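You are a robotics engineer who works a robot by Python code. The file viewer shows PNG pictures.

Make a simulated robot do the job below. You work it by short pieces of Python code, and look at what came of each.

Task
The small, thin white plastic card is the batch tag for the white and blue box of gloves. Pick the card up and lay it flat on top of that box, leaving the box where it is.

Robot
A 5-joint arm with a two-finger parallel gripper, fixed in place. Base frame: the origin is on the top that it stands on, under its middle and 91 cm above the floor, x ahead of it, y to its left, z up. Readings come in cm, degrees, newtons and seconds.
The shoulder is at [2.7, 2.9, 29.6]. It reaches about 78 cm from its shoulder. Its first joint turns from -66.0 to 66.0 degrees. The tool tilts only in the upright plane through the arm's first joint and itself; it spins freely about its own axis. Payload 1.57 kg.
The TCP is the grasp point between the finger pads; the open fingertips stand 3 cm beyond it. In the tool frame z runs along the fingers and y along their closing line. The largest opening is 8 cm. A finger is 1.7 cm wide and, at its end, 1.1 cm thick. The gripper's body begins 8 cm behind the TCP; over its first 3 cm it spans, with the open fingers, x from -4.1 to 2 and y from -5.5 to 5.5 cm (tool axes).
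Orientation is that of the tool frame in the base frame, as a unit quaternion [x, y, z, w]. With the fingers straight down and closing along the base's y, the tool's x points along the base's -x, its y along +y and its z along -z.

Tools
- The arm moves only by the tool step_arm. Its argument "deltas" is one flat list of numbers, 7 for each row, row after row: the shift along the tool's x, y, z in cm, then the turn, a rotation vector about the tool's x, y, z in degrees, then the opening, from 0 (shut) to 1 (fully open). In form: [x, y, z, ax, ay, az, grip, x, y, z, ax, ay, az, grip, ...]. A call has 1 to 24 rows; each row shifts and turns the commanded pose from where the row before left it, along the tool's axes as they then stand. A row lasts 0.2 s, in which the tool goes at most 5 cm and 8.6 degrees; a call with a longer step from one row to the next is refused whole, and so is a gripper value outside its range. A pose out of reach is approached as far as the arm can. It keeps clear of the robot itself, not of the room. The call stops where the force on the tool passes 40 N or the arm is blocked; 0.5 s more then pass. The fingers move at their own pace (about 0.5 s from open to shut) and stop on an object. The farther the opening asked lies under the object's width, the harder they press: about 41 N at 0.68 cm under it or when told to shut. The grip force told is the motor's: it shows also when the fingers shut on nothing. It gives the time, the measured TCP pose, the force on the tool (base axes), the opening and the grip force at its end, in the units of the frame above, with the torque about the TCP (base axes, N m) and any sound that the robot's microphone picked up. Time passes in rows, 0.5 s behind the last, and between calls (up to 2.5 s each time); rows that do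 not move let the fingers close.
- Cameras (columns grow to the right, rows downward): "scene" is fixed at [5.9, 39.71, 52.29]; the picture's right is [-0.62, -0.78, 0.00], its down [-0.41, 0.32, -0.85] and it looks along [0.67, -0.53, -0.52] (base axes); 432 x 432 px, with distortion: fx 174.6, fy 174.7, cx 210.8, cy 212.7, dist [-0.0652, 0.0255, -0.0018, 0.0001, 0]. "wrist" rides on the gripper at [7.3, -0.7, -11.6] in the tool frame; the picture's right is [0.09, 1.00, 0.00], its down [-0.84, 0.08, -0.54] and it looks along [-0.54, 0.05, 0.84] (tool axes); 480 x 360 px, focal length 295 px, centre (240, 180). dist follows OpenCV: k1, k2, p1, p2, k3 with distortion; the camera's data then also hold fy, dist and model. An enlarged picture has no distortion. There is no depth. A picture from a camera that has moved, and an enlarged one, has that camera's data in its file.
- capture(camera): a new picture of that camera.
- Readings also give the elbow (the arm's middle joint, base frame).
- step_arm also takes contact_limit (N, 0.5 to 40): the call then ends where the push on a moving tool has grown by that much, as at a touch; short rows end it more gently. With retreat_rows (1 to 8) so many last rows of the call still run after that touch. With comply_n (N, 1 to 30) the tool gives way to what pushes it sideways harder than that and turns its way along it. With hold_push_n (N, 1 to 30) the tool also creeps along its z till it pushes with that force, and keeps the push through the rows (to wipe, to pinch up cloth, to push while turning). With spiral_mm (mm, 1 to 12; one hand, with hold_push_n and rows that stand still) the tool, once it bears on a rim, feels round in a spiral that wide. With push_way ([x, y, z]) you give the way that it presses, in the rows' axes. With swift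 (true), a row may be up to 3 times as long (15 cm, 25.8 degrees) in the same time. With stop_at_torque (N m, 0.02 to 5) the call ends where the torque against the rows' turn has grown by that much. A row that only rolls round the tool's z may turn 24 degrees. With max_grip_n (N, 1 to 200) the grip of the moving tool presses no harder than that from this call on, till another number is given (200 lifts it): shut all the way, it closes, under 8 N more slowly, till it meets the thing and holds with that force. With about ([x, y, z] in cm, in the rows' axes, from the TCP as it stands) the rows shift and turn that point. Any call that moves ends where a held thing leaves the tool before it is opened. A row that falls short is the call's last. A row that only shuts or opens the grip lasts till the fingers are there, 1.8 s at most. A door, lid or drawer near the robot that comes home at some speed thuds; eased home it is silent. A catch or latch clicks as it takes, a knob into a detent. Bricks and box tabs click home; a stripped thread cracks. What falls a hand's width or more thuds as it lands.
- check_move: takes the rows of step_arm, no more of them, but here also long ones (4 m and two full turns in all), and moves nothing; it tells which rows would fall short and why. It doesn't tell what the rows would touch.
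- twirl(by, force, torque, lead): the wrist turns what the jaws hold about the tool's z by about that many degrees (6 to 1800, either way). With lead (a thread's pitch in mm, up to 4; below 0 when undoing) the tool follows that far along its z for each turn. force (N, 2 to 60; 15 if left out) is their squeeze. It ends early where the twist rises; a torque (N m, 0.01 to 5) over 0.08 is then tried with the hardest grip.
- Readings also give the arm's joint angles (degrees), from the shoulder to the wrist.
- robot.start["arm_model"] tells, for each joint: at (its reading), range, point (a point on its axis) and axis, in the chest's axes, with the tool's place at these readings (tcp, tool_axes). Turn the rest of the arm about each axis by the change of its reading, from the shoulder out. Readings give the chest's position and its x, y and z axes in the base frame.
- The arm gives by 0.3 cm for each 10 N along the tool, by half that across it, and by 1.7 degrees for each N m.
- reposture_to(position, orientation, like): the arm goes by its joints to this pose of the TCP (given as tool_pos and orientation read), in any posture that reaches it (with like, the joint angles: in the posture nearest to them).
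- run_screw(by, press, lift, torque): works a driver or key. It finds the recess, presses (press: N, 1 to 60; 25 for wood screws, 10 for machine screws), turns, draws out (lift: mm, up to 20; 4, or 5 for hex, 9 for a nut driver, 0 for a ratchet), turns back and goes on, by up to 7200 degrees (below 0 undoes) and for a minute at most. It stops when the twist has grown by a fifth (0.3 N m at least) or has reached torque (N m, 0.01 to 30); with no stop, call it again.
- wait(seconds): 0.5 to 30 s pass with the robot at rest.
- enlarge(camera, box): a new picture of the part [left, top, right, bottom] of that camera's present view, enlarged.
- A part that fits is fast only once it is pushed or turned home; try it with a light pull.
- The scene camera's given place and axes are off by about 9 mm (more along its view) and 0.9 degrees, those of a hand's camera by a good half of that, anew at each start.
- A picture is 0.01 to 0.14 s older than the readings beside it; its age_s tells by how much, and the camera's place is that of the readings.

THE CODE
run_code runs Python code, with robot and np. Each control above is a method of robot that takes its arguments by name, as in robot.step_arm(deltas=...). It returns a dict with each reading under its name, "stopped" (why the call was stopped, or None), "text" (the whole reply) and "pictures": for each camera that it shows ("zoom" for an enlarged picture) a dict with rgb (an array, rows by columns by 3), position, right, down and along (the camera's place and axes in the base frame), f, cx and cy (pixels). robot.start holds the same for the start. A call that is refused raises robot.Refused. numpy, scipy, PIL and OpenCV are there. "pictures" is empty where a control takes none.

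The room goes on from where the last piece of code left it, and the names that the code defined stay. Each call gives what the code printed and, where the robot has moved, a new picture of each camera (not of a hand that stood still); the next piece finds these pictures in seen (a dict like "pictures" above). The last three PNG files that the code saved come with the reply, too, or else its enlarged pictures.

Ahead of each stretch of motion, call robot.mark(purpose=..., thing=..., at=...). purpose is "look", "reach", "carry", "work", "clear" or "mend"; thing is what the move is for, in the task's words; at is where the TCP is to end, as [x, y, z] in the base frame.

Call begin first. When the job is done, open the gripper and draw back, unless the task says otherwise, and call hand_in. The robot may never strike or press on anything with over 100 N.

Request:
begin()

```text
The code runs in /workdir/runs/start0.
t: 0.0
tool_pos: [29.33, 31.98, 20.21]
orientation: [0.001, 1.0, 0.0, 0.0]
ft_force: [0.1, 0.0, 0.2]
torque: [-0.01, 0.02, -0.02]
grip_width: 8.0
grip_force: 0.1
joint angles: [-47.5, 20.4, 0.0, 96.0, 0.0, 63.6, 47.5]
elbow: [10.62, 11.34, 52.88]
chest position: [0.08, -0.0, 29.54]
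chest axes: [[1.0, -0.0004, 0.0], [0.0004, 1.0, 0.0], [0.0, 0.0, 1.0]]
at 0 s; pictures: scene, wrist
```

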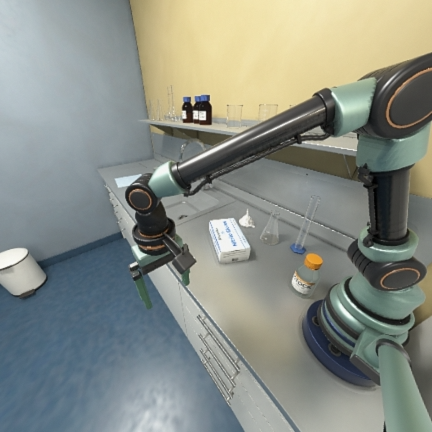

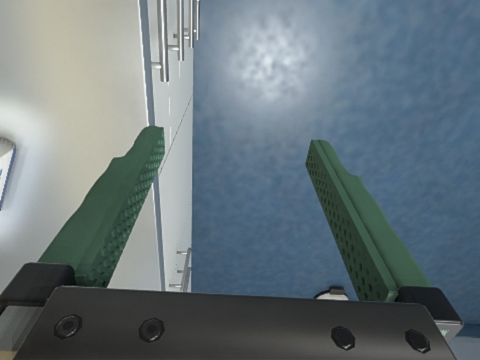

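```python
print(robot.start.keys())
print(robot.start['arm_model'])
for k,v in robot.start['pictures'].items():
    print(k,{a:b for a,b in v.items() if a!='rgb'})
r=robot.enlarge(camera='scene',box=[150,170,330,350])
r=robot.enlarge(camera='scene',box=[90,130,230,270])
```

```text
dict_keys(['stopped', 'text', 't', 'tool_pos', 'orientation', 'ft_force', 'torque', 'grip_width', 'grip_force', 'joint angles', 'elbow', 'chest position', 'chest axes', 'pictures', 'arm_model'])
{'at': [-47.5, 20.4, 0.0, 95.99, 0.0, 63.62, 47.52], 'range': [[-64.0, 64.0], [-84.0, 118.0], [0.0, 0.0], [2.0, 147.0], [0.0, 0.0], [-107.0, 124.0], [-172.0, 172.0]], 'point': [[0.0, 0.0, -10.6], [2.7, 2.95, 0.0], [4.52, 4.94, 7.25], [10.28, 11.22, 23.32], [16.85, 18.39, 21.15], [29.29, 31.97, 12.01], [29.29, 31.97, 6.01]], 'axis': [[0.0, 0.0, -1.0], [-0.7373, 0.6755, 0.0], [0.0, 0.0, 0.0], [-0.7373, 0.6755, 0.0], [0.0, 0.0, 0.0], [-0.7373, 0.6755, 0.0], [0.0, 0.0, -1.0]], 'slides': [False, False, False, False, False, False, False], 'tcp': [29.29, 31.97, -9.49], 'tool_axes': [[-1.0, 0.0003, 0.0], [0.0003, 1.0, 0.0], [0.0, 0.0, -1.0]]}
scene {'position': array([ 5.9 , 39.71, 52.29]), 'right': array([-0.6241, -0.7813,  0.    ]), 'down': array([-0.406 ,  0.3243, -0.8544]), 'along': array([ 0.6676, -0.5332, -0.5196]), 'f': 174.6, 'cx': 210.8, 'cy': 212.7, 'fy': 174.7, 'dist': array([-0.0652,  0.0255, -0.0018,  0.0001,  0.    ]), 'model': 'radial', 'age_s': 0.137}
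wrist {'position': array([22.08, 31.22, 31.76]), 'right': array([-0.0911,  0.9958, -0.0016]), 'down': array([0.8371, 0.0774, 0.5417]), 'along': array([ 0.5395,  0.048 , -0.8406]), 'f': 295.2, 'cx': 240.0, 'cy': 180.0, 'age_s': 0.115}
at 0 s; pictures: 002_zoom.png, 003_zoom.png
```

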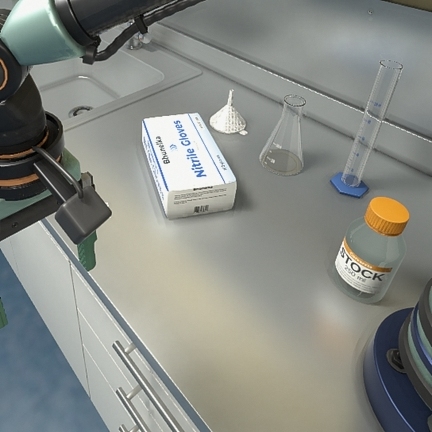

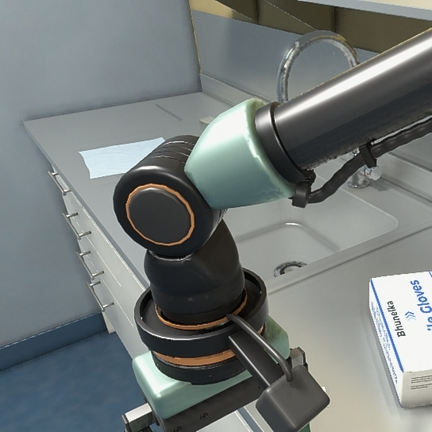

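```python
r=robot.enlarge(camera='scene',box=[195,195,275,275])
r=robot.enlarge(camera='scene',box=[140,180,220,260])
r=robot.enlarge(camera='scene',box=[200,260,372,432])
```

```text
at 0 s; pictures: 004_zoom.png, 005_zoom.png, 006_zoom.png
```

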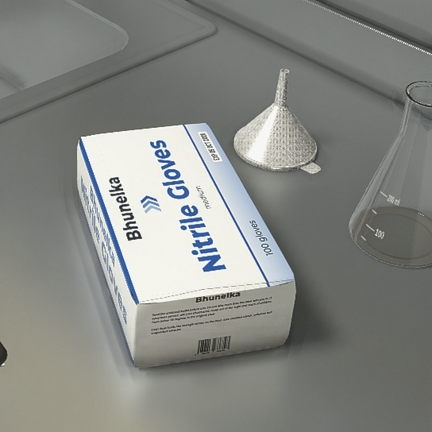

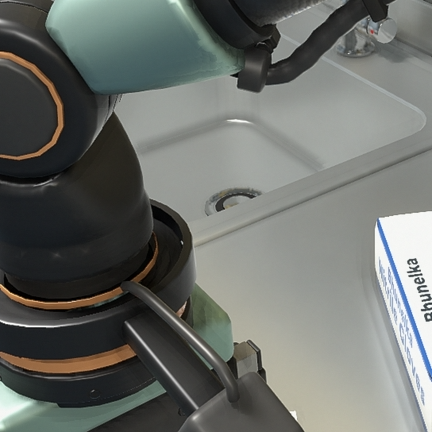

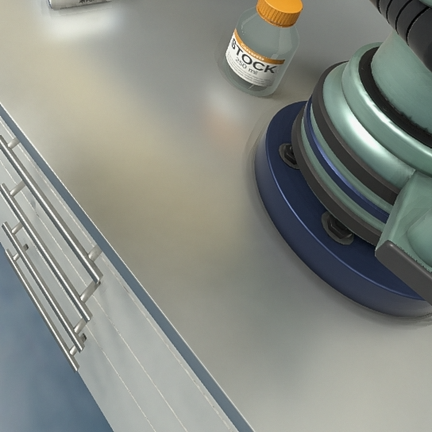

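```python
r=robot.enlarge(camera='scene',box=[165,230,225,290])
r=robot.enlarge(camera='wrist',box=[0,60,240,300])
```

```text
at 0 s; pictures: 007_zoom.png, 008_zoom.png
```

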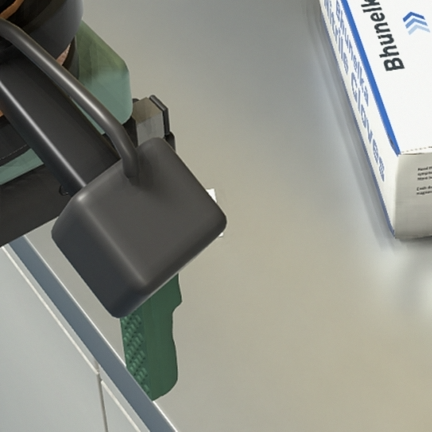

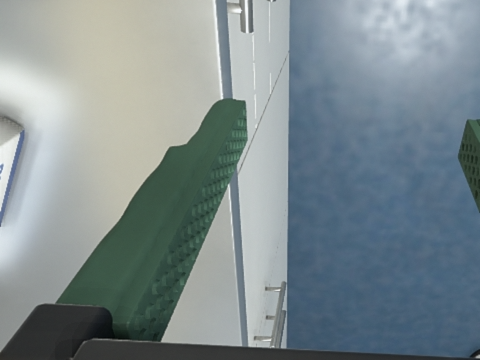

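```python
import cv2
from PIL import Image
from scipy.spatial.transform import Rotation as R
def ray(p,u,v):
    if 'dist' in p and p.get('dist') is not None:
        K=np.array([[p['f'],0,p['cx']],[0,p.get('fy',p['f']),p['cy']],[0,0,1]])
        x,y=cv2.undistortPoints(np.array([[[u,v]]],float),K,np.array(p['dist'],float))[0,0]
    else:
        x=(u-p['cx'])/p['f'];y=(v-p['cy'])/p.get('fy',p['f'])
    return np.array(p['along'])+x*np.array(p['right'])+y*np.array(p['down'])
def onz(p,u,v,z=0):
    d=ray(p,u,v);o=np.array(p['position']);return o+d*(z-o[2])/d[2]
def proj(p,X):
    d=np.array(X)-p['position'];c=np.array([d@p['right'],d@p['down'],d@p['along']])
    if 'dist' in p and p.get('dist') is not None:
        K=np.array([[p['f'],0,p['cx']],[0,p.get('fy',p['f']),p['cy']],[0,0,1]])
        return cv2.projectPoints(c[None],np.zeros(3),np.zeros(3),K,np.array(p['dist'],float))[0][0,0]
    return np.array([p['cx']+p['f']*c[0]/c[2],p['cy']+p['f']*c[1]/c[2]])
np.set_printoptions(precision=2,suppress=True)
zs=robot.enlarge(camera='scene',box=[165,230,225,290])['pictures']['zoom']
print({a:b for a,b in zs.items() if a!='rgb'})
for uv in [(214,189),(224,235),(20,240),(175,431),(400,238)]:
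    print(uv,onz(zs,*uv))
zb=robot.enlarge(camera='scene',box=[195,195,275,275])['pictures']['zoom']
for uv in [(138,367),(287,343),(80,195)]:
    print(uv,onz(zb,*uv))
for h in (5,6,7,8):
    print(h,[onz(zb,*uv,h) for uv in [(138,304),(296,281),(79,137),(204,123)]])
w=robot.start['pictures']['wrist']
for uv in [(140,10),(150,110),(158,250)]:
    print(uv,onz(w,*uv))
```

```text
{'position': array([ 5.9 , 39.71, 52.29]), 'right': array([-0.62, -0.78,  0.  ]), 'down': array([-0.41,  0.32, -0.85]), 'along': array([ 0.67, -0.53, -0.52]), 'f': 1227.4, 'cx': 329.1, 'cy': -121.8, 'age_s': 0.137}
(214, 189) [50.19 12.87  0.  ]
(224, 235) [46.96 14.38  0.  ]
(20, 240) [53.69 23.38  0.  ]
(175, 431) [38.46 23.    0.  ]
(400, 238) [40.7   6.89  0.  ]
(138, 367) [40.7   6.92  0.  ]
(287, 343) [35.46 -3.4   0.  ]
(80, 195) [59.46 -2.52 -0.  ]
5 [array([41.76,  6.18,  5.  ]), array([36.28, -4.49,  5.  ]), array([61.17, -3.78,  5.  ]), array([ 55.72, -14.34,   5.  ])]
6 [array([41.  ,  6.89,  6.  ]), array([35.64, -3.56,  6.  ]), array([60.  , -2.86,  6.  ]), array([ 54.67, -13.2 ,   6.  ])]
7 [array([40.25,  7.6 ,  7.  ]), array([35.  , -2.62,  7.  ]), array([58.83, -1.94,  7.  ]), array([ 53.61, -12.05,   7.  ])]
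8 [array([39.49,  8.31,  8.  ]), array([34.36, -1.69,  8.  ]), array([57.66, -1.02,  8.  ]), array([ 52.56, -10.91,   8.  ])]
(140, 10) [24.51 22.01  0.  ]
(150, 110) [34.17 22.24  0.  ]
(158, 250) [56.14 21.84 -0.  ]
at 0 s; pictures: 009_zoom.png, 010_zoom.png
```

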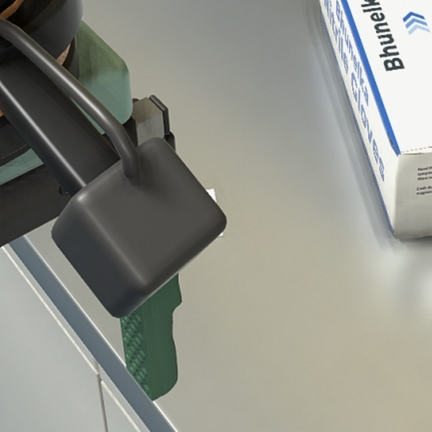

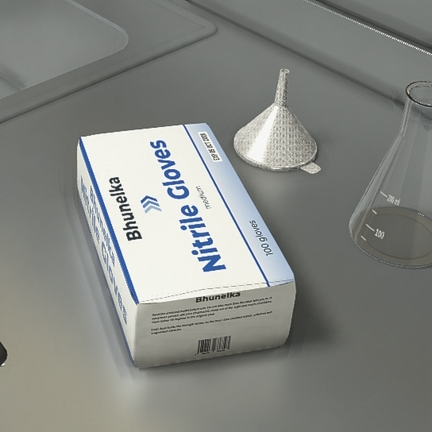

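```python
state={'r':robot.start}
def pose():
    r=state['r'];return np.array(r['tool_pos'],float),R.from_quat(r['orientation'])
def down(yaw):
    # tool straight down; yaw 0 = closing along base y
    return R.from_euler('z',yaw,degrees=True)*R.from_quat([0,1,0,0])
def rows_for(poses,start=None):
    p,Rm=start or pose();out=[]
    for q,Q,g in poses:
        d=Rm.inv().apply(np.array(q)-p);a=(Rm.inv()*Q).as_rotvec(degrees=True)
        out+=list(map(float,d))+list(map(float,a))+[float(g)]
        p,Rm=np.array(q,float),Q
    return out
def line(p0,R0,p1,R1,g0,g1,n,ease=True):
    rv=(R0.inv()*R1).as_rotvec();o=[]
    for i in range(1,n+1):
        s=i/n
        if ease:s=0.5*s+0.5*(3*s*s-2*s**3)
        o.append((np.array(p0)+(np.array(p1)-p0)*s,R0*R.from_rotvec(rv*s),g0+(g1-g0)*s))
    return o
def go(poses,start=None,**k):
    r=robot.step_arm(deltas=rows_for(poses,start),**k);state['r']=r
    print(r['text']);return r
p,Rm=pose()
tgt=[42,16.5,14]
ps=line(p,Rm,tgt,down(0),1,1,8)
print(robot.check_move(deltas=rows_for(ps))['text'])
robot.mark(purpose='reach',thing='white plastic card',at=tgt)
r=go(ps)
```

```text
every row is in reach
t: 2.1
tool_pos: [42.06, 16.52, 13.93]
orientation: [0.001, 1.0, 0.0, 0.0]
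ft_force: [0.6, 0.3, -0.9]
torque: [-0.02, -0.01, 0.0]
grip_width: 8.0
grip_force: 0.1
joint angles: [-21.5, 30.4, 0.0, 94.2, 0.0, 55.4, 21.6]
elbow: [17.76, 6.78, 50.73]
joints allow a turn about the tool's z of: [150.0, -190.0]
chest position: [0.08, -0.0, 29.54]
chest axes: [[1.0, 0.0, 0.0], [0.0, 1.0, 0.0], [0.0, 0.0, 1.0]]
at 2 s; pictures: scene, wrist
```

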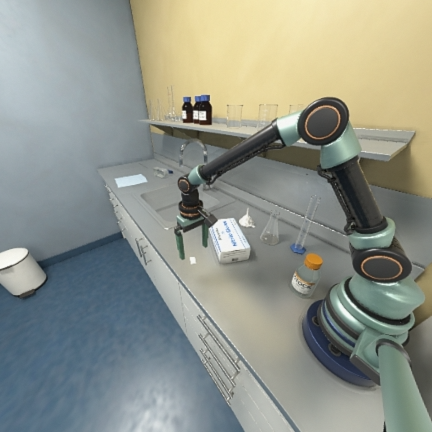

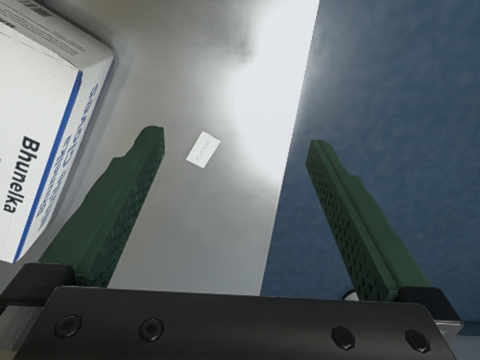

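```python
zw=robot.enlarge(camera='wrist',box=[164,120,244,180])['pictures']['zoom']
zs=robot.enlarge(camera='scene',box=[173,240,213,280])['pictures']['zoom']
for z in (zw,zs):print({a:b for a,b in z.items() if a!='rgb'},z['rgb'].shape)
W1=seen['wrist'];S1=seen['scene']
```

```text
{'position': array([34.99, 16.02, 25.48]), 'right': array([-0.09,  1.  , -0.  ]), 'down': array([0.84, 0.08, 0.54]), 'along': array([ 0.54,  0.05, -0.84]), 'f': 1771.4, 'cx': 456.0, 'cy': 360.0, 'age_s': 0.124} (360, 480, 3)
{'position': array([ 5.88, 39.71, 52.29]), 'right': array([-0.62, -0.78,  0.  ]), 'down': array([-0.41,  0.32, -0.85]), 'along': array([ 0.67, -0.53, -0.52]), 'f': 1843.6, 'cx': 406.7, 'cy': -289.0, 'age_s': 0.112} (432, 432, 3)
at 2 s; pictures: 014_zoom.png, 015_zoom.png
```

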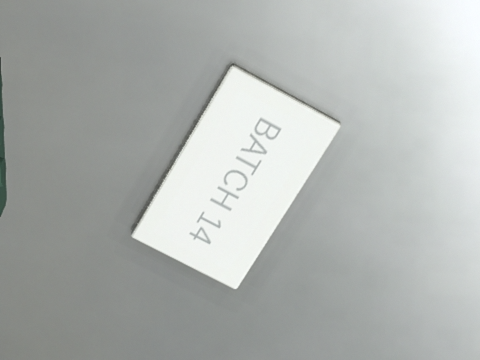

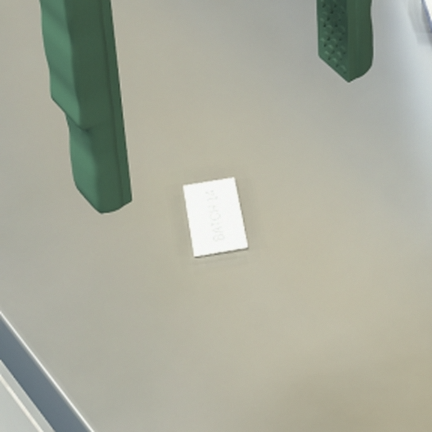

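```python
cw=np.array([onz(zw,*uv,0.1) for uv in [(233,65),(341,125),(236,289),(132,235)]])
cs=np.array([onz(zs,*uv,0.1) for uv in [(247,248),(194,256),(183,185),(234,178)]])
for c in (cw,cs):
    print(c,c.mean(0));
    for i in range(4):
        d=c[(i+1)%4]-c[i];print(np.linalg.norm(d).round(2),np.degrees(np.arctan2(d[1],d[0])).round(1))
zb2=robot.enlarge(camera='wrist',box=[0,0,200,300])['pictures']['zoom']
print({a:b for a,b in zb2.items() if a!='rgb'},zb2['rgb'].shape)
print(state['r']['tool_pos'])
```

```text
[[46.16 13.59  0.1 ]
 [47.02 15.3   0.1 ]
 [50.15 13.74  0.1 ]
 [49.29 12.03  0.1 ]] [48.15 13.67  0.1 ]
1.91 63.4
3.51 -26.5
1.92 -116.8
3.5 153.4
[[46.87 14.52  0.1 ]
 [47.77 16.26  0.1 ]
 [51.   14.66  0.1 ]
 [50.08 12.93  0.1 ]] [48.93 14.59  0.1 ]
1.95 62.7
3.6 -26.3
1.96 -117.9
3.58 153.6
{'position': array([34.99, 16.02, 25.48]), 'right': array([-0.09,  1.  , -0.  ]), 'down': array([0.84, 0.08, 0.54]), 'along': array([ 0.54,  0.05, -0.84]), 'f': 354.3, 'cx': 288.0, 'cy': 216.0, 'age_s': 0.124} (360, 480, 3)
[42.06, 16.52, 13.93]
at 2 s; pictures: 016_zoom.png
```

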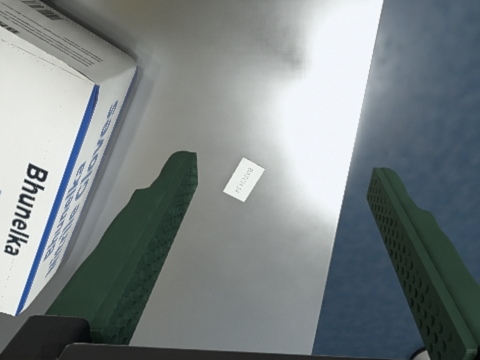

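```python
zw1=zw;cw1=cw
p,Rm=pose()
tgt=[48.2,13.8,6.0]
ps=line(p,Rm,tgt,down(-26.5),1,0.5,6)
print(robot.check_move(deltas=rows_for(ps))['text'])
robot.mark(purpose='reach',thing='white plastic card',at=tgt)
r=go(ps)
zw=robot.enlarge(camera='wrist',box=[160,70,320,190])['pictures']['zoom']
zs=robot.enlarge(camera='scene',box=[168,230,218,280])['pictures']['zoom']
```

```text
every row is in reach
t: 3.8
tool_pos: [48.15, 13.65, 5.9]
orientation: [0.227, 0.974, -0.001, -0.002]
ft_force: [-0.1, 0.1, -0.2]
torque: [0.0, -0.03, 0.03]
grip_width: 3.98
grip_force: 0.1
joint angles: [-15.8, 49.4, 0.0, 79.5, 0.0, 51.4, 42.1]
elbow: [24.38, 6.77, 44.37]
joints allow a turn about the tool's z of: [130.0, -210.0]
chest position: [0.08, -0.0, 29.54]
chest axes: [[1.0, 0.0, 0.0], [0.0, 1.0, 0.0], [0.0, 0.0, 1.0]]
at 4 s; pictures: scene, wrist, 019_zoom.png, 020_zoom.png
```

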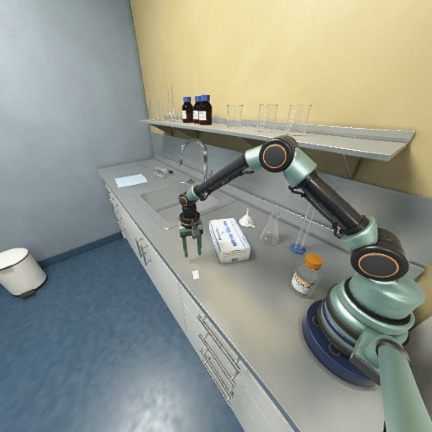

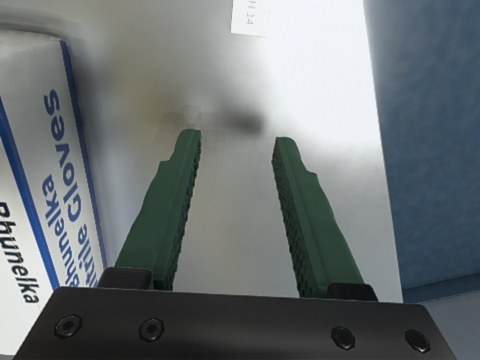

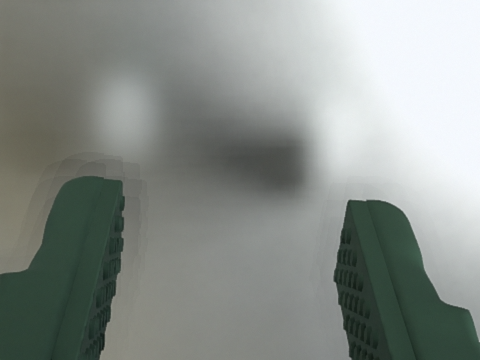

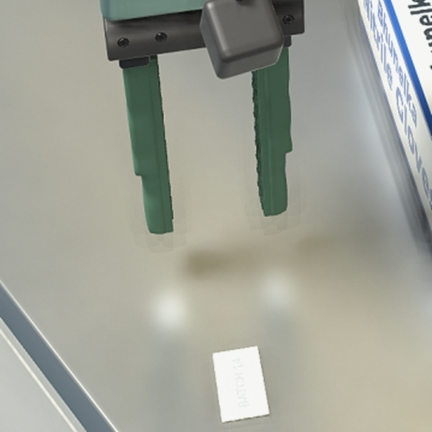

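```python
W2=seen['wrist'];S2=seen['scene']
zw=robot.enlarge(camera='wrist',box=[208,0,288,60])['pictures']['zoom']
zs=robot.enlarge(camera='scene',box=[173,250,213,290])['pictures']['zoom']
for z in (zw,zs):print({a:b for a,b in z.items() if a!='rgb'},z['rgb'].shape)
```

```text
{'position': array([41.39, 16.25, 17.62]), 'right': array([ 0.36,  0.93, -0.  ]), 'down': array([ 0.79, -0.3 ,  0.54]), 'along': array([ 0.5 , -0.19, -0.84]), 'f': 1771.4, 'cx': 192.0, 'cy': 1080.0, 'age_s': 0.128} (360, 480, 3)
{'position': array([ 5.88, 39.71, 52.29]), 'right': array([-0.62, -0.78,  0.  ]), 'down': array([-0.41,  0.32, -0.85]), 'along': array([ 0.67, -0.53, -0.52]), 'f': 1832.2, 'cx': 405.9, 'cy': -392.7, 'age_s': 0.117} (432, 432, 3)
at 4 s; pictures: 022_zoom.png, 023_zoom.png
```

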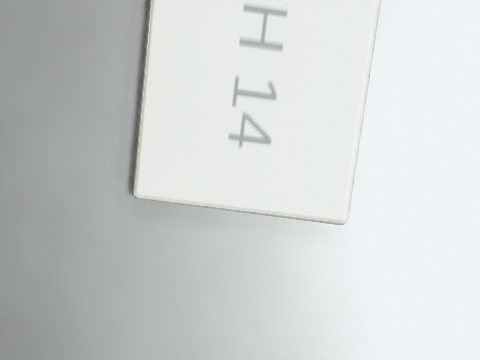

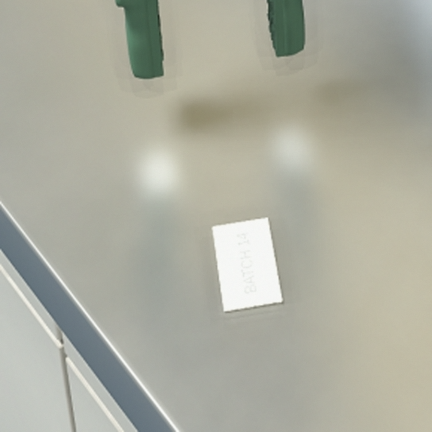

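```python
cs2=np.array([onz(zs,*uv,0.1) for uv in [(283,302),(224,311),(212,226),(267,218)]])
c=cs2
print(c,c.mean(0),c.mean(0)-cs.mean(0))
for i in range(4):
    d=c[(i+1)%4]-c[i];print(np.linalg.norm(d).round(2),np.degrees(np.arctan2(d[1],d[0])).round(1))
a,b,a2,b2=[onz(zw,*uv,0.1) for uv in [(133,196),(347,224),(151,0),(380,0)]]
print(a,b,np.linalg.norm(a-b),np.degrees(np.arctan2(*(a-a2)[1::-1])),np.degrees(np.arctan2(*(b-b2)[1::-1])))
u=np.array([np.cos(np.radians(-26.5)),np.sin(np.radians(-26.5)),0])
print((a+b)/2-1.75*u)
# finger tips in wrist picture
p,Rm=pose()
for s in (-1,1):
    for dx in (-0.85,0.85):
        X=p+Rm.apply([dx,s*1.99,3]);print(s,dx,proj(W2,X),proj(zs,X))
```

```text
[[40.26 17.58  0.1 ]
 [41.2  19.34  0.1 ]
 [44.42 17.7   0.1 ]
 [43.49 15.98  0.1 ]] [42.34 17.65  0.1 ] [-6.59  3.06 -0.  ]
1.99 61.8
3.61 -27.0
1.95 -118.2
3.61 153.7
[42.92 15.03  0.1 ] [43.82 16.74  0.1 ] 1.9279419126238586 -27.7080396352433 -27.44072368013915
[41.8  16.67  0.1 ]
-1 -0.85 [203.96 157.21] [293.41  31.41]
-1 0.85 [204.84 129.21] [300.92  63.67]
1 -0.85 [273.78 163.01] [187.65  48.07]
1 0.85 [278.67 135.69] [192.99  81.03]
at 4 s; pictures: none, as the robot has not moved
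```

```python
p,Rm=pose()
tgt=np.array([41.8,16.8,4.2])
ps=[]
for s,h in [(0.2,0.02),(0.55,0.15),(0.85,0.45),(0.98,0.8),(1,1)]:
    q=p+(tgt-p)*s;q[2]=p[2]+(tgt[2]-p[2])*h
    ps.append((q,down(-26.5-1.0*s),0.5))
robot.mark(purpose='reach',thing='white plastic card',at=list(tgt))
r=go(ps)
zw=robot.enlarge(camera='wrist',box=[160,60,320,180])['pictures']['zoom']
zs=robot.enlarge(camera='scene',box=[173,250,213,290])['pictures']['zoom']
```

```text
t: 5.3
tool_pos: [41.81, 17.05, 4.26]
orientation: [0.238, 0.971, 0.002, 0.002]
ft_force: [0.1, 0.7, 0.5]
torque: [0.02, 0.01, 0.01]
grip_width: 3.98
grip_force: 0.1
joint angles: [-22.2, 42.8, 0.0, 95.8, 0.0, 41.0, 49.9]
elbow: [21.58, 8.8, 46.78]
joints allow a turn about the tool's z of: [120.0, -220.0]
chest position: [0.08, -0.0, 29.54]
chest axes: [[1.0, 0.0, 0.0], [0.0, 1.0, 0.0], [0.0, 0.0, 1.0]]
at 5 s; pictures: scene, wrist, 025_zoom.png, 026_zoom.png
```

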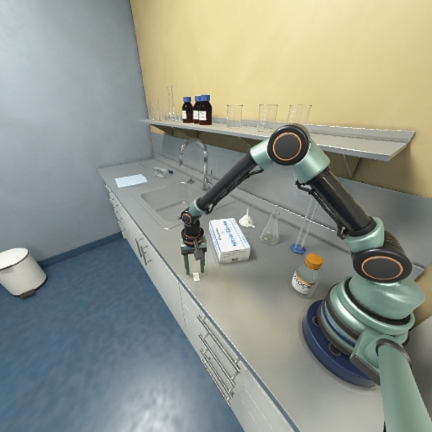

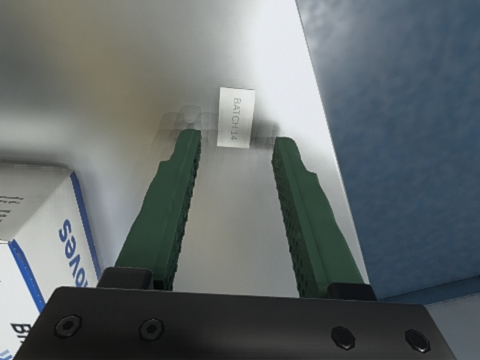

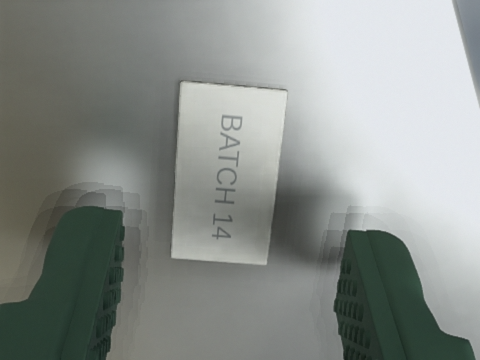

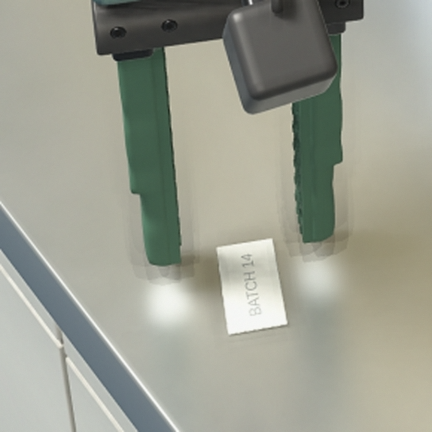

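```python
def rep(c):
    print(c,'centre',c.mean(0))
    for i in range(4):
        d=c[(i+1)%4]-c[i];print(np.linalg.norm(d).round(2),np.degrees(np.arctan2(d[1],d[0])).round(1))
cs3=np.array([onz(zs,*uv,0.1) for uv in [(287,324),(228,334),(217,246),(272,238)]]);rep(cs3)
cw3=np.array([onz(zw,*uv,0.1) for uv in [(180,82),(288,90),(267,265),(171,258)]]);rep(cw3)
p,Rm=pose()
print('card in tool',Rm.inv().apply(cw3.mean(0)-p))
for uv in [(122,211),(349,231)]:
    print('tip',Rm.inv().apply(onz(zw,*uv,p[2]-3)-p))
for uv in [(180,263),(305,241)]:
    print('tip scene',Rm.inv().apply(onz(zs,*uv,p[2]-3)-p))
print('card scene in tool',Rm.inv().apply(cs3.mean(0)-p))
z2=robot.enlarge(camera='scene',box=[173,250,213,290])['pictures']['zoom']
```

```text
[[39.46 17.98  0.1 ]
 [40.37 19.74  0.1 ]
 [43.58 18.04  0.1 ]
 [42.67 16.34  0.1 ]] centre [41.52 18.02  0.1 ]
1.97 62.8
3.64 -27.8
1.93 -118.3
3.6 153.0
[[38.69 17.2   0.1 ]
 [39.55 18.91  0.1 ]
 [42.63 17.3   0.1 ]
 [41.76 15.6   0.1 ]] centre [40.66 17.25  0.1 ]
1.92 63.3
3.48 -27.6
1.91 -117.2
3.46 152.5
card in tool [ 1.13 -0.37  4.15]
tip [ 0.82 -2.19  2.99]
tip [0.79 1.89 3.01]
tip scene [0.32 3.02 3.01]
tip scene [ 0.23 -1.25  2.99]
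card scene in tool [0.72 0.71 4.16]
at 5 s; pictures: 028_zoom.png
```

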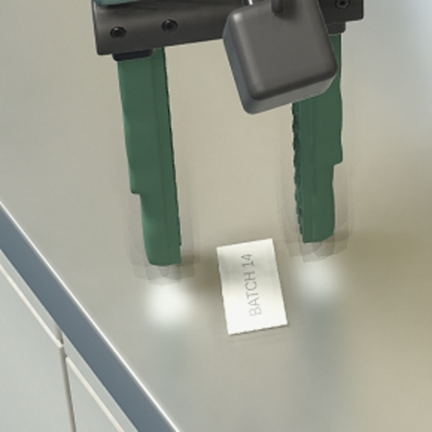

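```python
robot.mark(purpose='reach',thing='white plastic card',at=[40.85,17.3,3.0])
rows=[0.5,-0.1,0.25,0,0,0,0.47, 0.4,-0.1,0.3,0,0,0,0.44, 0.1,0,0.25,0,0,0,0.42]+[0,0,0.12,0,0,0,0.42]*7
r=robot.step_arm(deltas=rows,contact_limit=2.5);state['r']=r;print(r['text'])
zw=robot.enlarge(camera='wrist',box=[160,70,320,190])['pictures']['zoom']
zs=robot.enlarge(camera='scene',box=[173,250,213,290])['pictures']['zoom']
```

```text
t: 7.6
tool_pos: [40.77, 17.18, 3.04]
orientation: [0.239, 0.971, 0.002, 0.002]
ft_force: [0.5, 0.7, 0.6]
torque: [-0.01, 0.03, -0.03]
grip_width: 3.4
grip_force: 0.0
joint angles: [-22.9, 43.5, 0.0, 97.8, 0.0, 38.4, 50.6]
elbow: [21.66, 8.99, 46.61]
joints allow a turn about the tool's z of: [120.0, -220.0]
chest position: [0.08, -0.0, 29.54]
chest axes: [[1.0, 0.0, 0.0], [0.0, 1.0, 0.0], [0.0, 0.0, 1.0]]
stopped in row 9: the force on the tool changed by as much as was asked; the commanded pose now lies on the row's line, as far along as the tool got
at 8 s; pictures: scene, wrist, 030_zoom.png, 031_zoom.png
```

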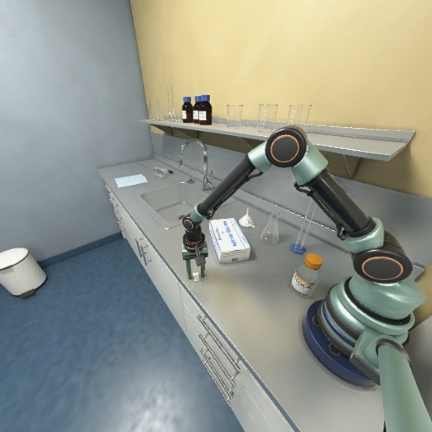

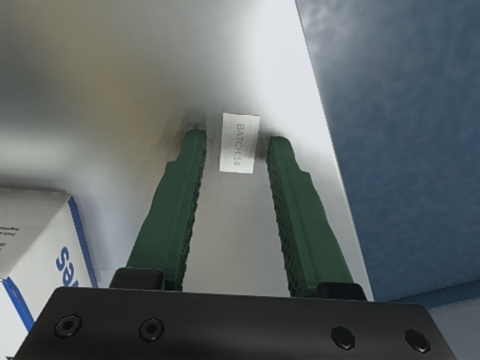

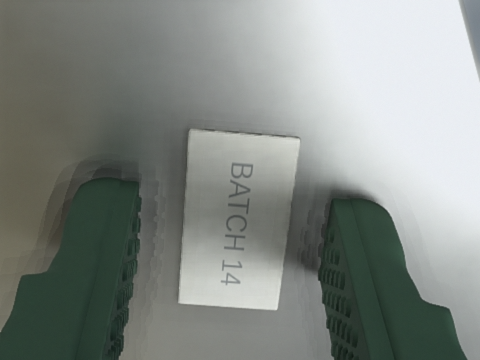

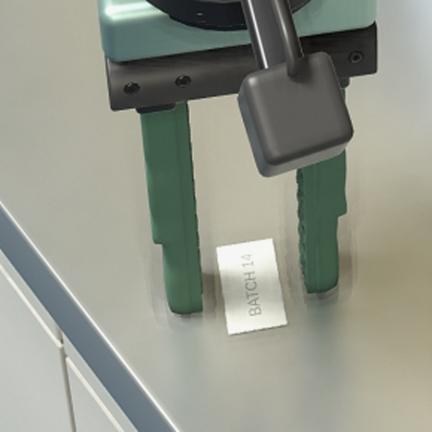

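```python
robot.mark(purpose='reach',thing='white plastic card',at=[40.77,17.18,3.0])
rows=[0,0,0.05,0,0,0,0.36, 0,0,0,0,0,0,0.0, 0,0,0,0,0,0,0.0]
r=robot.step_arm(deltas=rows,max_grip_n=7);state['r']=r;print(r['text'])
zw=robot.enlarge(camera='wrist',box=[180,90,300,180])['pictures']['zoom']
zs=robot.enlarge(camera='scene',box=[173,250,213,290])['pictures']['zoom']
```

```text
t: 9.5
tool_pos: [41.0, 17.23, 2.82]
orientation: [0.239, 0.971, 0.0, 0.0]
ft_force: [-0.6, -0.8, 3.1]
mean force: [-0.45, -0.68, 2.8]
torque: [-0.01, 0.01, 0.02]
grip_width: 1.94
grip_force: 8.2
joint angles: [-22.9, 43.9, 0.0, 97.2, 0.0, 38.9, 50.6]
elbow: [21.62, 9.02, 46.76]
joints allow a turn about the tool's z of: [120.0, -220.0]
chest position: [0.08, -0.0, 29.54]
chest axes: [[1.0, 0.0, 0.0], [0.0, 1.0, 0.0], [0.0, 0.0, 1.0]]
at 10 s; pictures: scene, wrist, 034_zoom.png, 035_zoom.png
```

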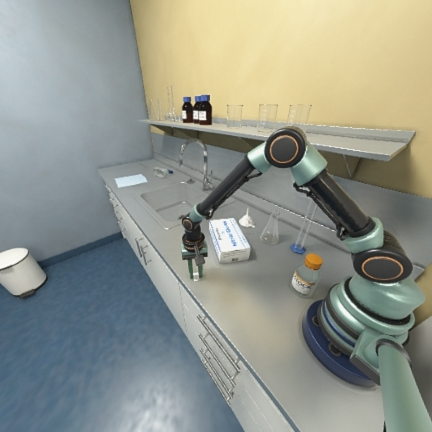

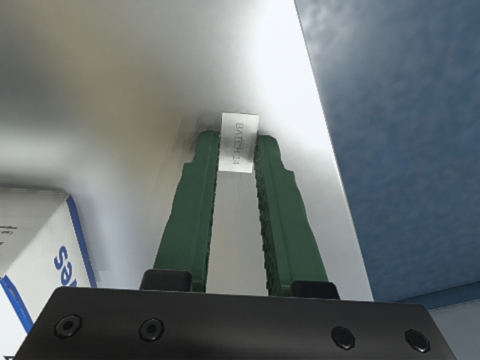

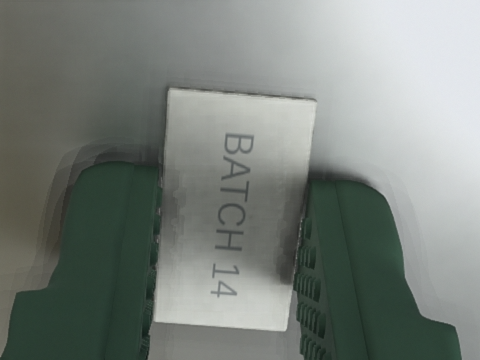

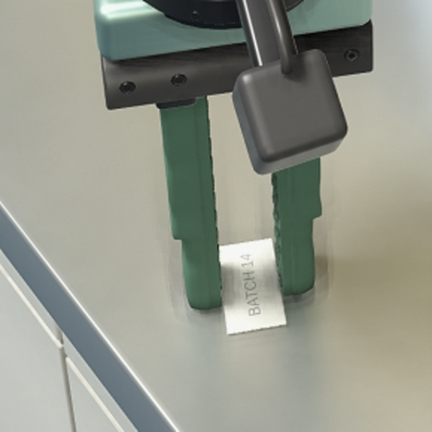

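```python
def tri(obs):
    A=np.zeros((3,3));b=np.zeros(3)
    for p,uv in obs:
        d=ray(p,*uv);d/=np.linalg.norm(d);M=np.eye(3)-np.outer(d,d);A+=M;b+=M@np.array(p['position'])
    return np.linalg.solve(A,b)
W4=seen['wrist']
zt=robot.enlarge(camera='wrist',box=[0,180,160,300])['pictures']['zoom']
zb=robot.enlarge(camera='scene',box=[195,200,265,270])['pictures']['zoom']
print('W1 bottom corner',onz(zb2,137,66,0),'W4',onz(W4,72,196,0))
for h in (5.5,6,6.5,7):print(h,onz(zb2,99,85,h),onz(W4,8,277,h))
print(tri([(zb2,(99,85)),(W4,(8,277))]))
```

```text
W1 bottom corner [40.28  6.3   0.  ] W4 [40.14  6.47  0.  ]
5.5 [40.31  6.22  5.5 ] [40.56  5.64  5.5 ]
6 [40.18  6.46  6.  ] [40.21  6.42  6.  ]
6.5 [40.04  6.71  6.5 ] [39.87  7.21  6.5 ]
7 [39.91  6.95  7.  ] [39.52  7.99  7.  ]
[40.17  6.49  6.04]
at 10 s; pictures: 037_zoom.png, 038_zoom.png
```

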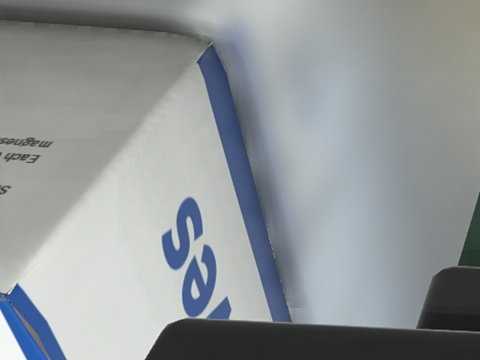

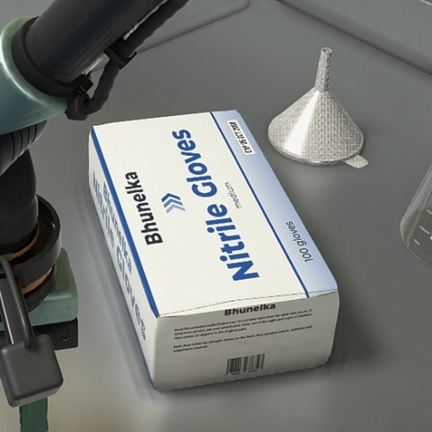

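```python
p,Rm=pose()
tgt=np.array([47.0,-3.6,10.4])
prof=[(0,3.1),(0,3.9),(0.01,5.4),(0.05,7.6),(0.13,9.9),(0.27,11.6),(0.45,12.4),(0.63,12.5),(0.79,12.2),(0.91,11.6),(0.98,10.9),(1,10.4)]
ps=[]
for s,z in prof:
    q=p+(tgt-p)*s;q[2]=z;ps.append((q,Rm,0.0))
print(robot.check_move(deltas=rows_for(ps))['text'])
robot.mark(purpose='carry',thing='white plastic card',at=[47.0,-3.6,9.0])
r=go(ps)
zw=robot.enlarge(camera='wrist',box=[180,90,300,180])['pictures']['zoom']
zs=robot.enlarge(camera='scene',box=[195,195,265,265])['pictures']['zoom']
```

```text
every row is in reach
t: 12.3
tool_pos: [46.76, -3.63, 10.67]
orientation: [0.238, 0.971, 0.0, 0.001]
ft_force: [0.9, 0.3, 0.2]
torque: [-0.01, -0.04, -0.01]
grip_width: 1.94
grip_force: 8.6
joint angles: [4.4, 37.2, 0.0, 90.2, 0.0, 52.4, 23.1]
elbow: [21.33, -1.44, 48.62]
joints allow a turn about the tool's z of: [140.0, -190.0]
chest position: [0.08, -0.0, 29.54]
chest axes: [[1.0, 0.0, 0.0], [0.0, 1.0, 0.0], [0.0, 0.0, 1.0]]
at 12 s; pictures: scene, wrist, 041_zoom.png, 042_zoom.png
```

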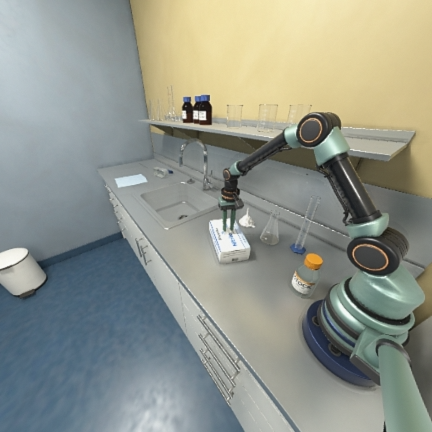

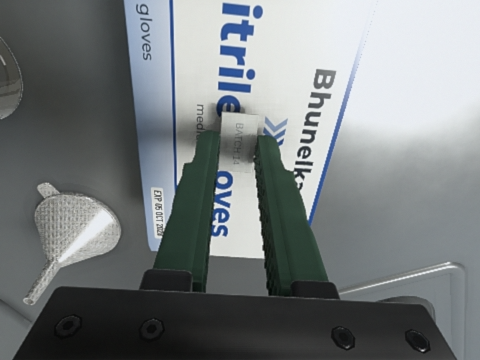

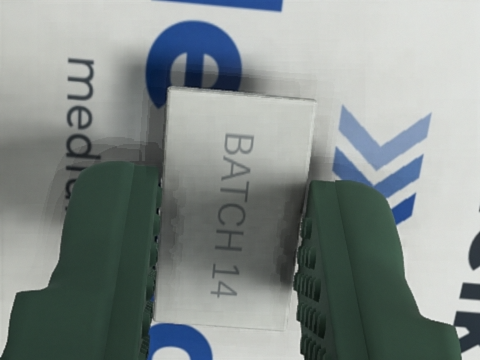

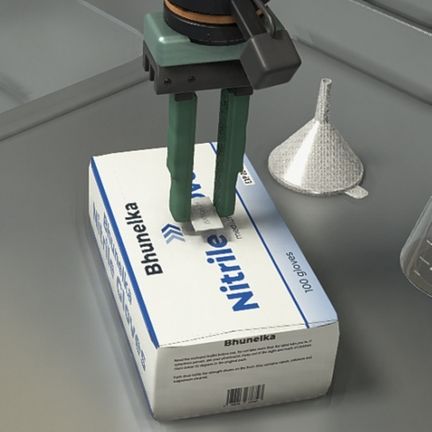

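```python
robot.mark(purpose='carry',thing='white plastic card',at=[46.8,-3.6,9.0])
rows=[0,0,0.45,0,0,0,0, 0,0,0.4,0,0,0,0, 0,0,0.25,0,0,0,0]+[0,0,0.12,0,0,0,0]*12
r=robot.step_arm(deltas=rows,contact_limit=2.0);state['r']=r;print(r['text'])
zw=robot.enlarge(camera='wrist',box=[180,90,300,180])['pictures']['zoom']
zs=robot.enlarge(camera='scene',box=[210,215,250,255])['pictures']['zoom']
```

```text
t: 13.8
tool_pos: [47.02, -3.68, 9.56]
orientation: [0.238, 0.971, 0.0, 0.001]
ft_force: [0.1, 0.1, 1.3]
torque: [-0.01, -0.02, 0.02]
grip_width: 1.94
grip_force: 8.4
joint angles: [4.4, 38.8, 0.0, 90.0, 0.0, 51.1, 23.3]
elbow: [22.03, -1.72, 48.19]
joints allow a turn about the tool's z of: [140.0, -190.0]
chest position: [0.08, -0.0, 29.54]
chest axes: [[1.0, 0.0, 0.0], [0.0, 1.0, 0.0], [0.0, 0.0, 1.0]]
stopped in row 5: the force on the tool changed by as much as was asked; the commanded pose now lies on the row's line, as far along as the tool got
at 14 s; pictures: scene, wrist, 045_zoom.png, 046_zoom.png
```

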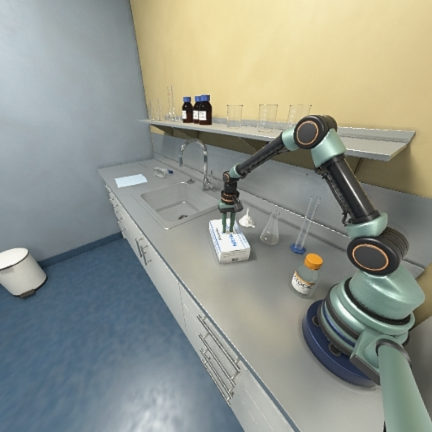

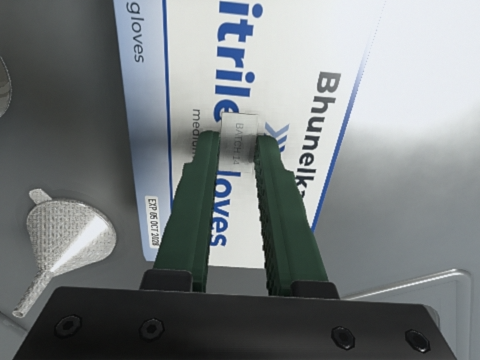

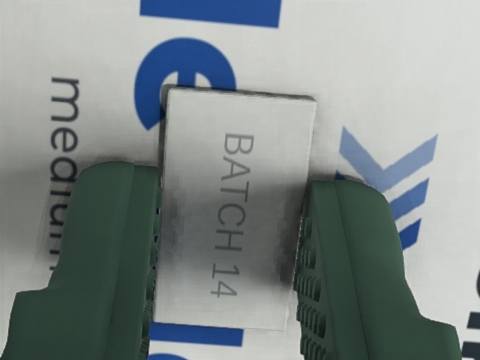

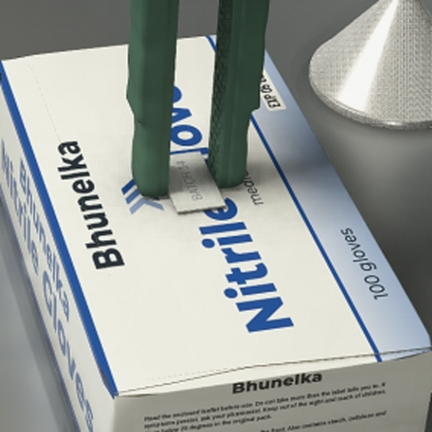

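```python
zw5=zw;zs5=zs
zs6=robot.enlarge(camera='scene',box=[218,223,238,243])['pictures']['zoom']
zw6=robot.enlarge(camera='wrist',box=[180,75,300,165])['pictures']['zoom']
Image.fromarray(zs6['rgb']).resize((864,864),Image.BICUBIC).save('a.png')
Image.fromarray(zw6['rgb']).resize((960,720),Image.BICUBIC).save('b.png')
```

```text
at 14 s; pictures: a.png, b.png
```

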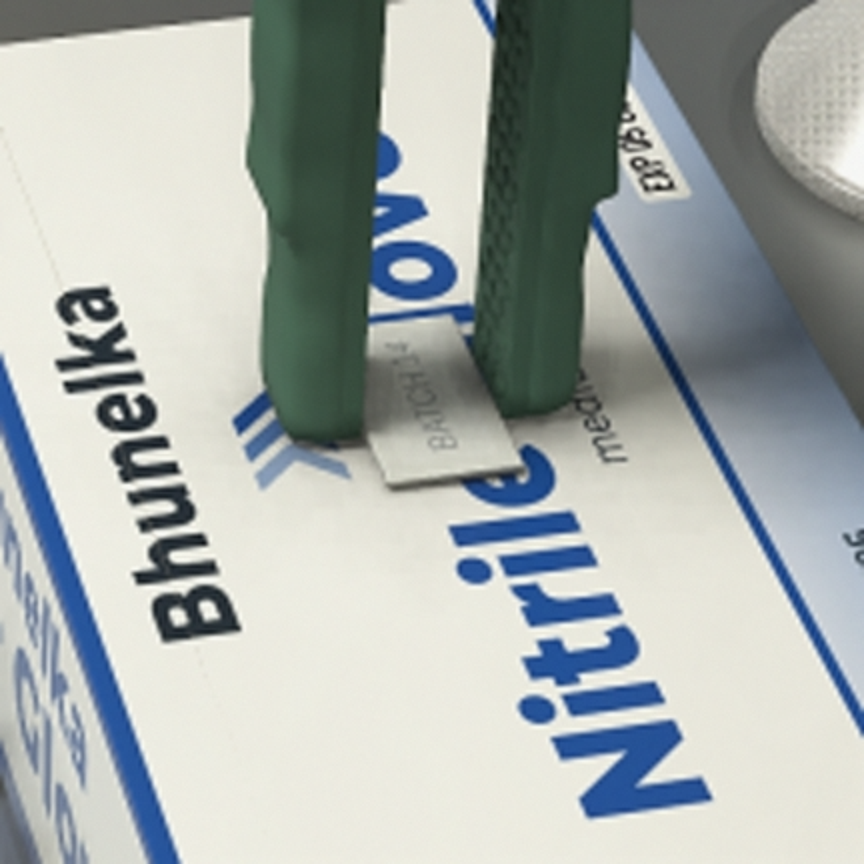

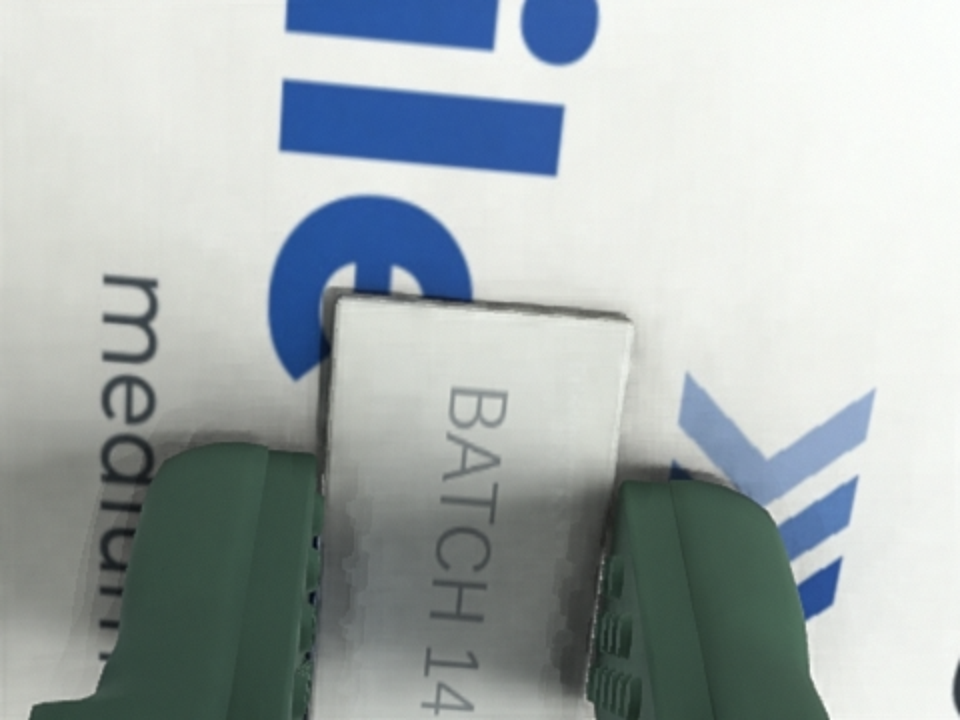

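```python
pairs={'card L':((526,467),(338,296)),'card R':((387,483),(633,322)),'chev L':((351,477),(687,372)),'chev R':((262,491),(876,388)),'m':((627,460),(103,276)),'l top':((457,548),(564,105)),'dot':((475,571),(560,19))}
for k,(a,b) in pairs.items():
    print(k,tri([(zs6,np.array(a)/2),(zw6,np.array(b)/2)]))
```

```text
card L [45.28 -3.28  6.56]
card R [46.33 -1.63  6.32]
chev L [46.87 -1.45  6.16]
chev R [47.54 -0.33  6.  ]
m [44.54 -4.56  6.6 ]
l top [44.8  -1.52  6.27]
dot [44.27 -1.35  6.31]
at 14 s; pictures: none, as the robot has not moved
```

```python
robot.mark(purpose='clear',thing='white plastic card',at=[47.0,-3.7,20.5])
rows=[0,0,0,0,0,0,0.33, 0,0,0,0,0,0,0.38, 0,0,-0.4,0,0,0,0.42, 0,0,-1.3,0,0,0,0.5, 0,0,-2.5,0,0,0,0.7, 0,0,-3.2,0,0,0,0.9, 0,0,-2.5,0,0,0,1, 0,0,-1.1,0,0,0,1]
r=robot.step_arm(deltas=rows);state['r']=r;print(r['text'])
zw=robot.enlarge(camera='wrist',box=[160,30,320,150])['pictures']['zoom']
zs=robot.enlarge(camera='scene',box=[195,200,265,270])['pictures']['zoom']
print('box corners now',[onz(zs,*uv,6) for uv in [(159,316),(338,290)]])
```

```text
t: 16.2
tool_pos: [46.68, -3.43, 20.58]
orientation: [0.238, 0.971, 0.001, 0.002]
ft_force: [0.7, 0.4, 0.2]
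torque: [0.02, 0.03, -0.02]
grip_width: 8.01
grip_force: 0.1
joint angles: [4.3, 27.4, 0.0, 85.2, 0.0, 67.2, 23.3]
elbow: [17.95, -1.34, 51.66]
joints allow a turn about the tool's z of: [140.0, -190.0]
chest position: [0.08, -0.0, 29.54]
chest axes: [[1.0, 0.0, 0.0], [0.0, 1.0, 0.0], [0.0, 0.0, 1.0]]
box corners now [array([41.06,  6.78,  6.  ]), array([35.75, -3.57,  6.  ])]
at 16 s; pictures: scene, wrist, 051_zoom.png, 052_zoom.png
```

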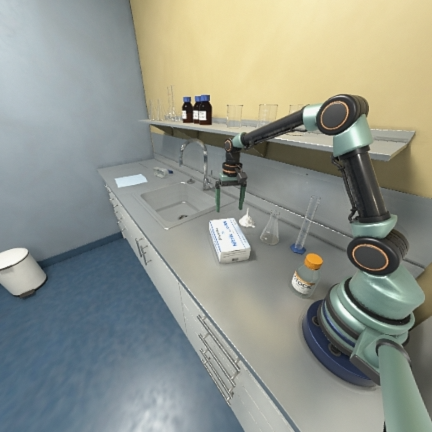

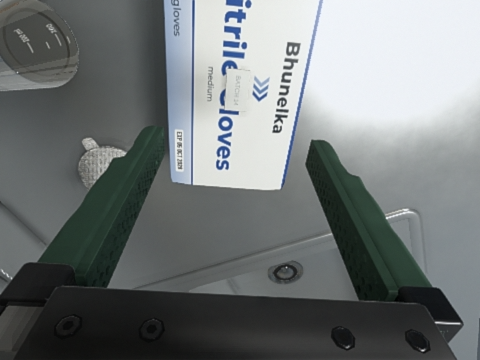

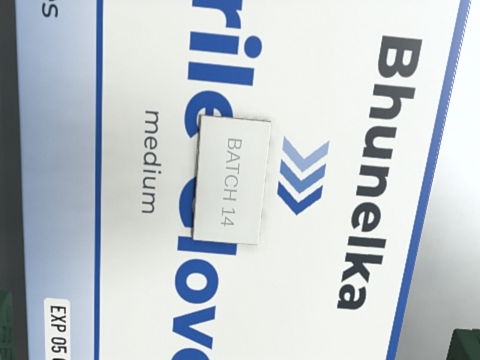

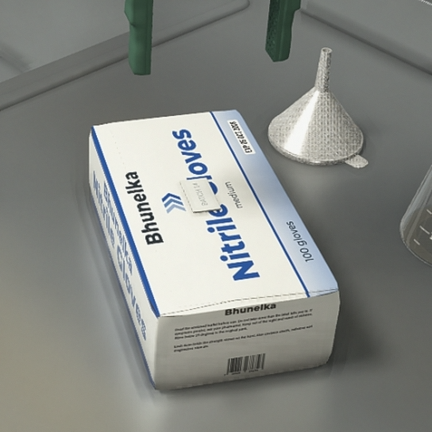

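```python
r=robot.wait(seconds=2);print(r['text'])
zw7=robot.enlarge(camera='wrist',box=[160,30,320,150])['pictures']['zoom']
zs7=robot.enlarge(camera='scene',box=[195,200,265,270])['pictures']['zoom']
```

```text
t: 18.2
tool_pos: [46.73, -3.42, 20.38]
orientation: [0.238, 0.971, 0.001, 0.002]
ft_force: [0.1, 0.0, 1.2]
mean force: [-0.02, -0.2, 0.03]
torque: [-0.03, 0.03, -0.01]
grip_width: 8.01
grip_force: 0.1
joint angles: [4.3, 27.4, 0.0, 85.2, 0.0, 67.1, 23.3]
elbow: [17.95, -1.34, 51.66]
chest position: [0.08, -0.0, 29.54]
chest axes: [[1.0, 0.0, 0.0], [0.0, 1.0, 0.0], [0.0, 0.0, 1.0]]
at 18 s; pictures: scene, wrist, 055_zoom.png, 056_zoom.png
```

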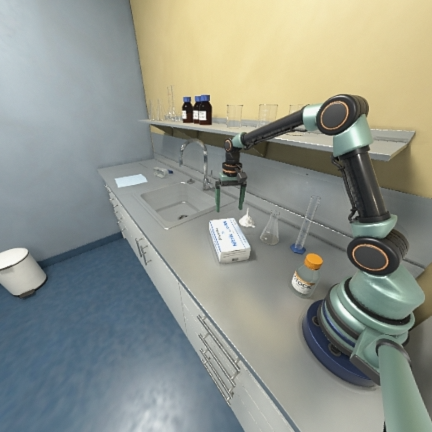

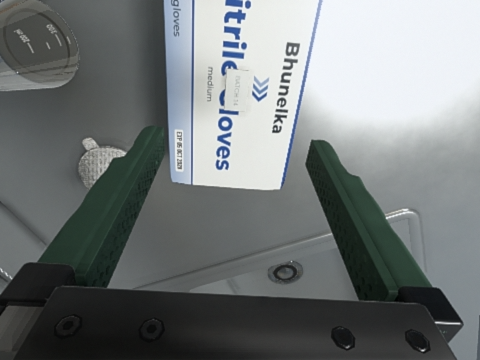

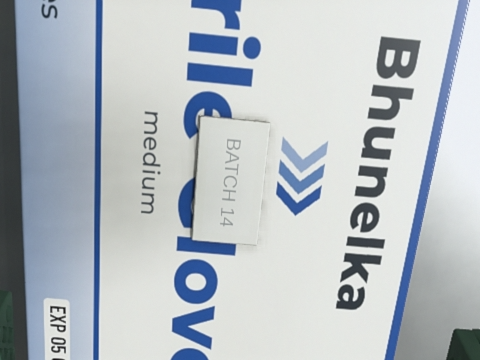

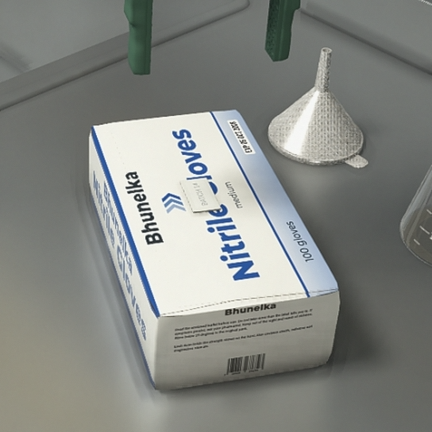

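Request:
hand_in()

```text
Handed in.
```

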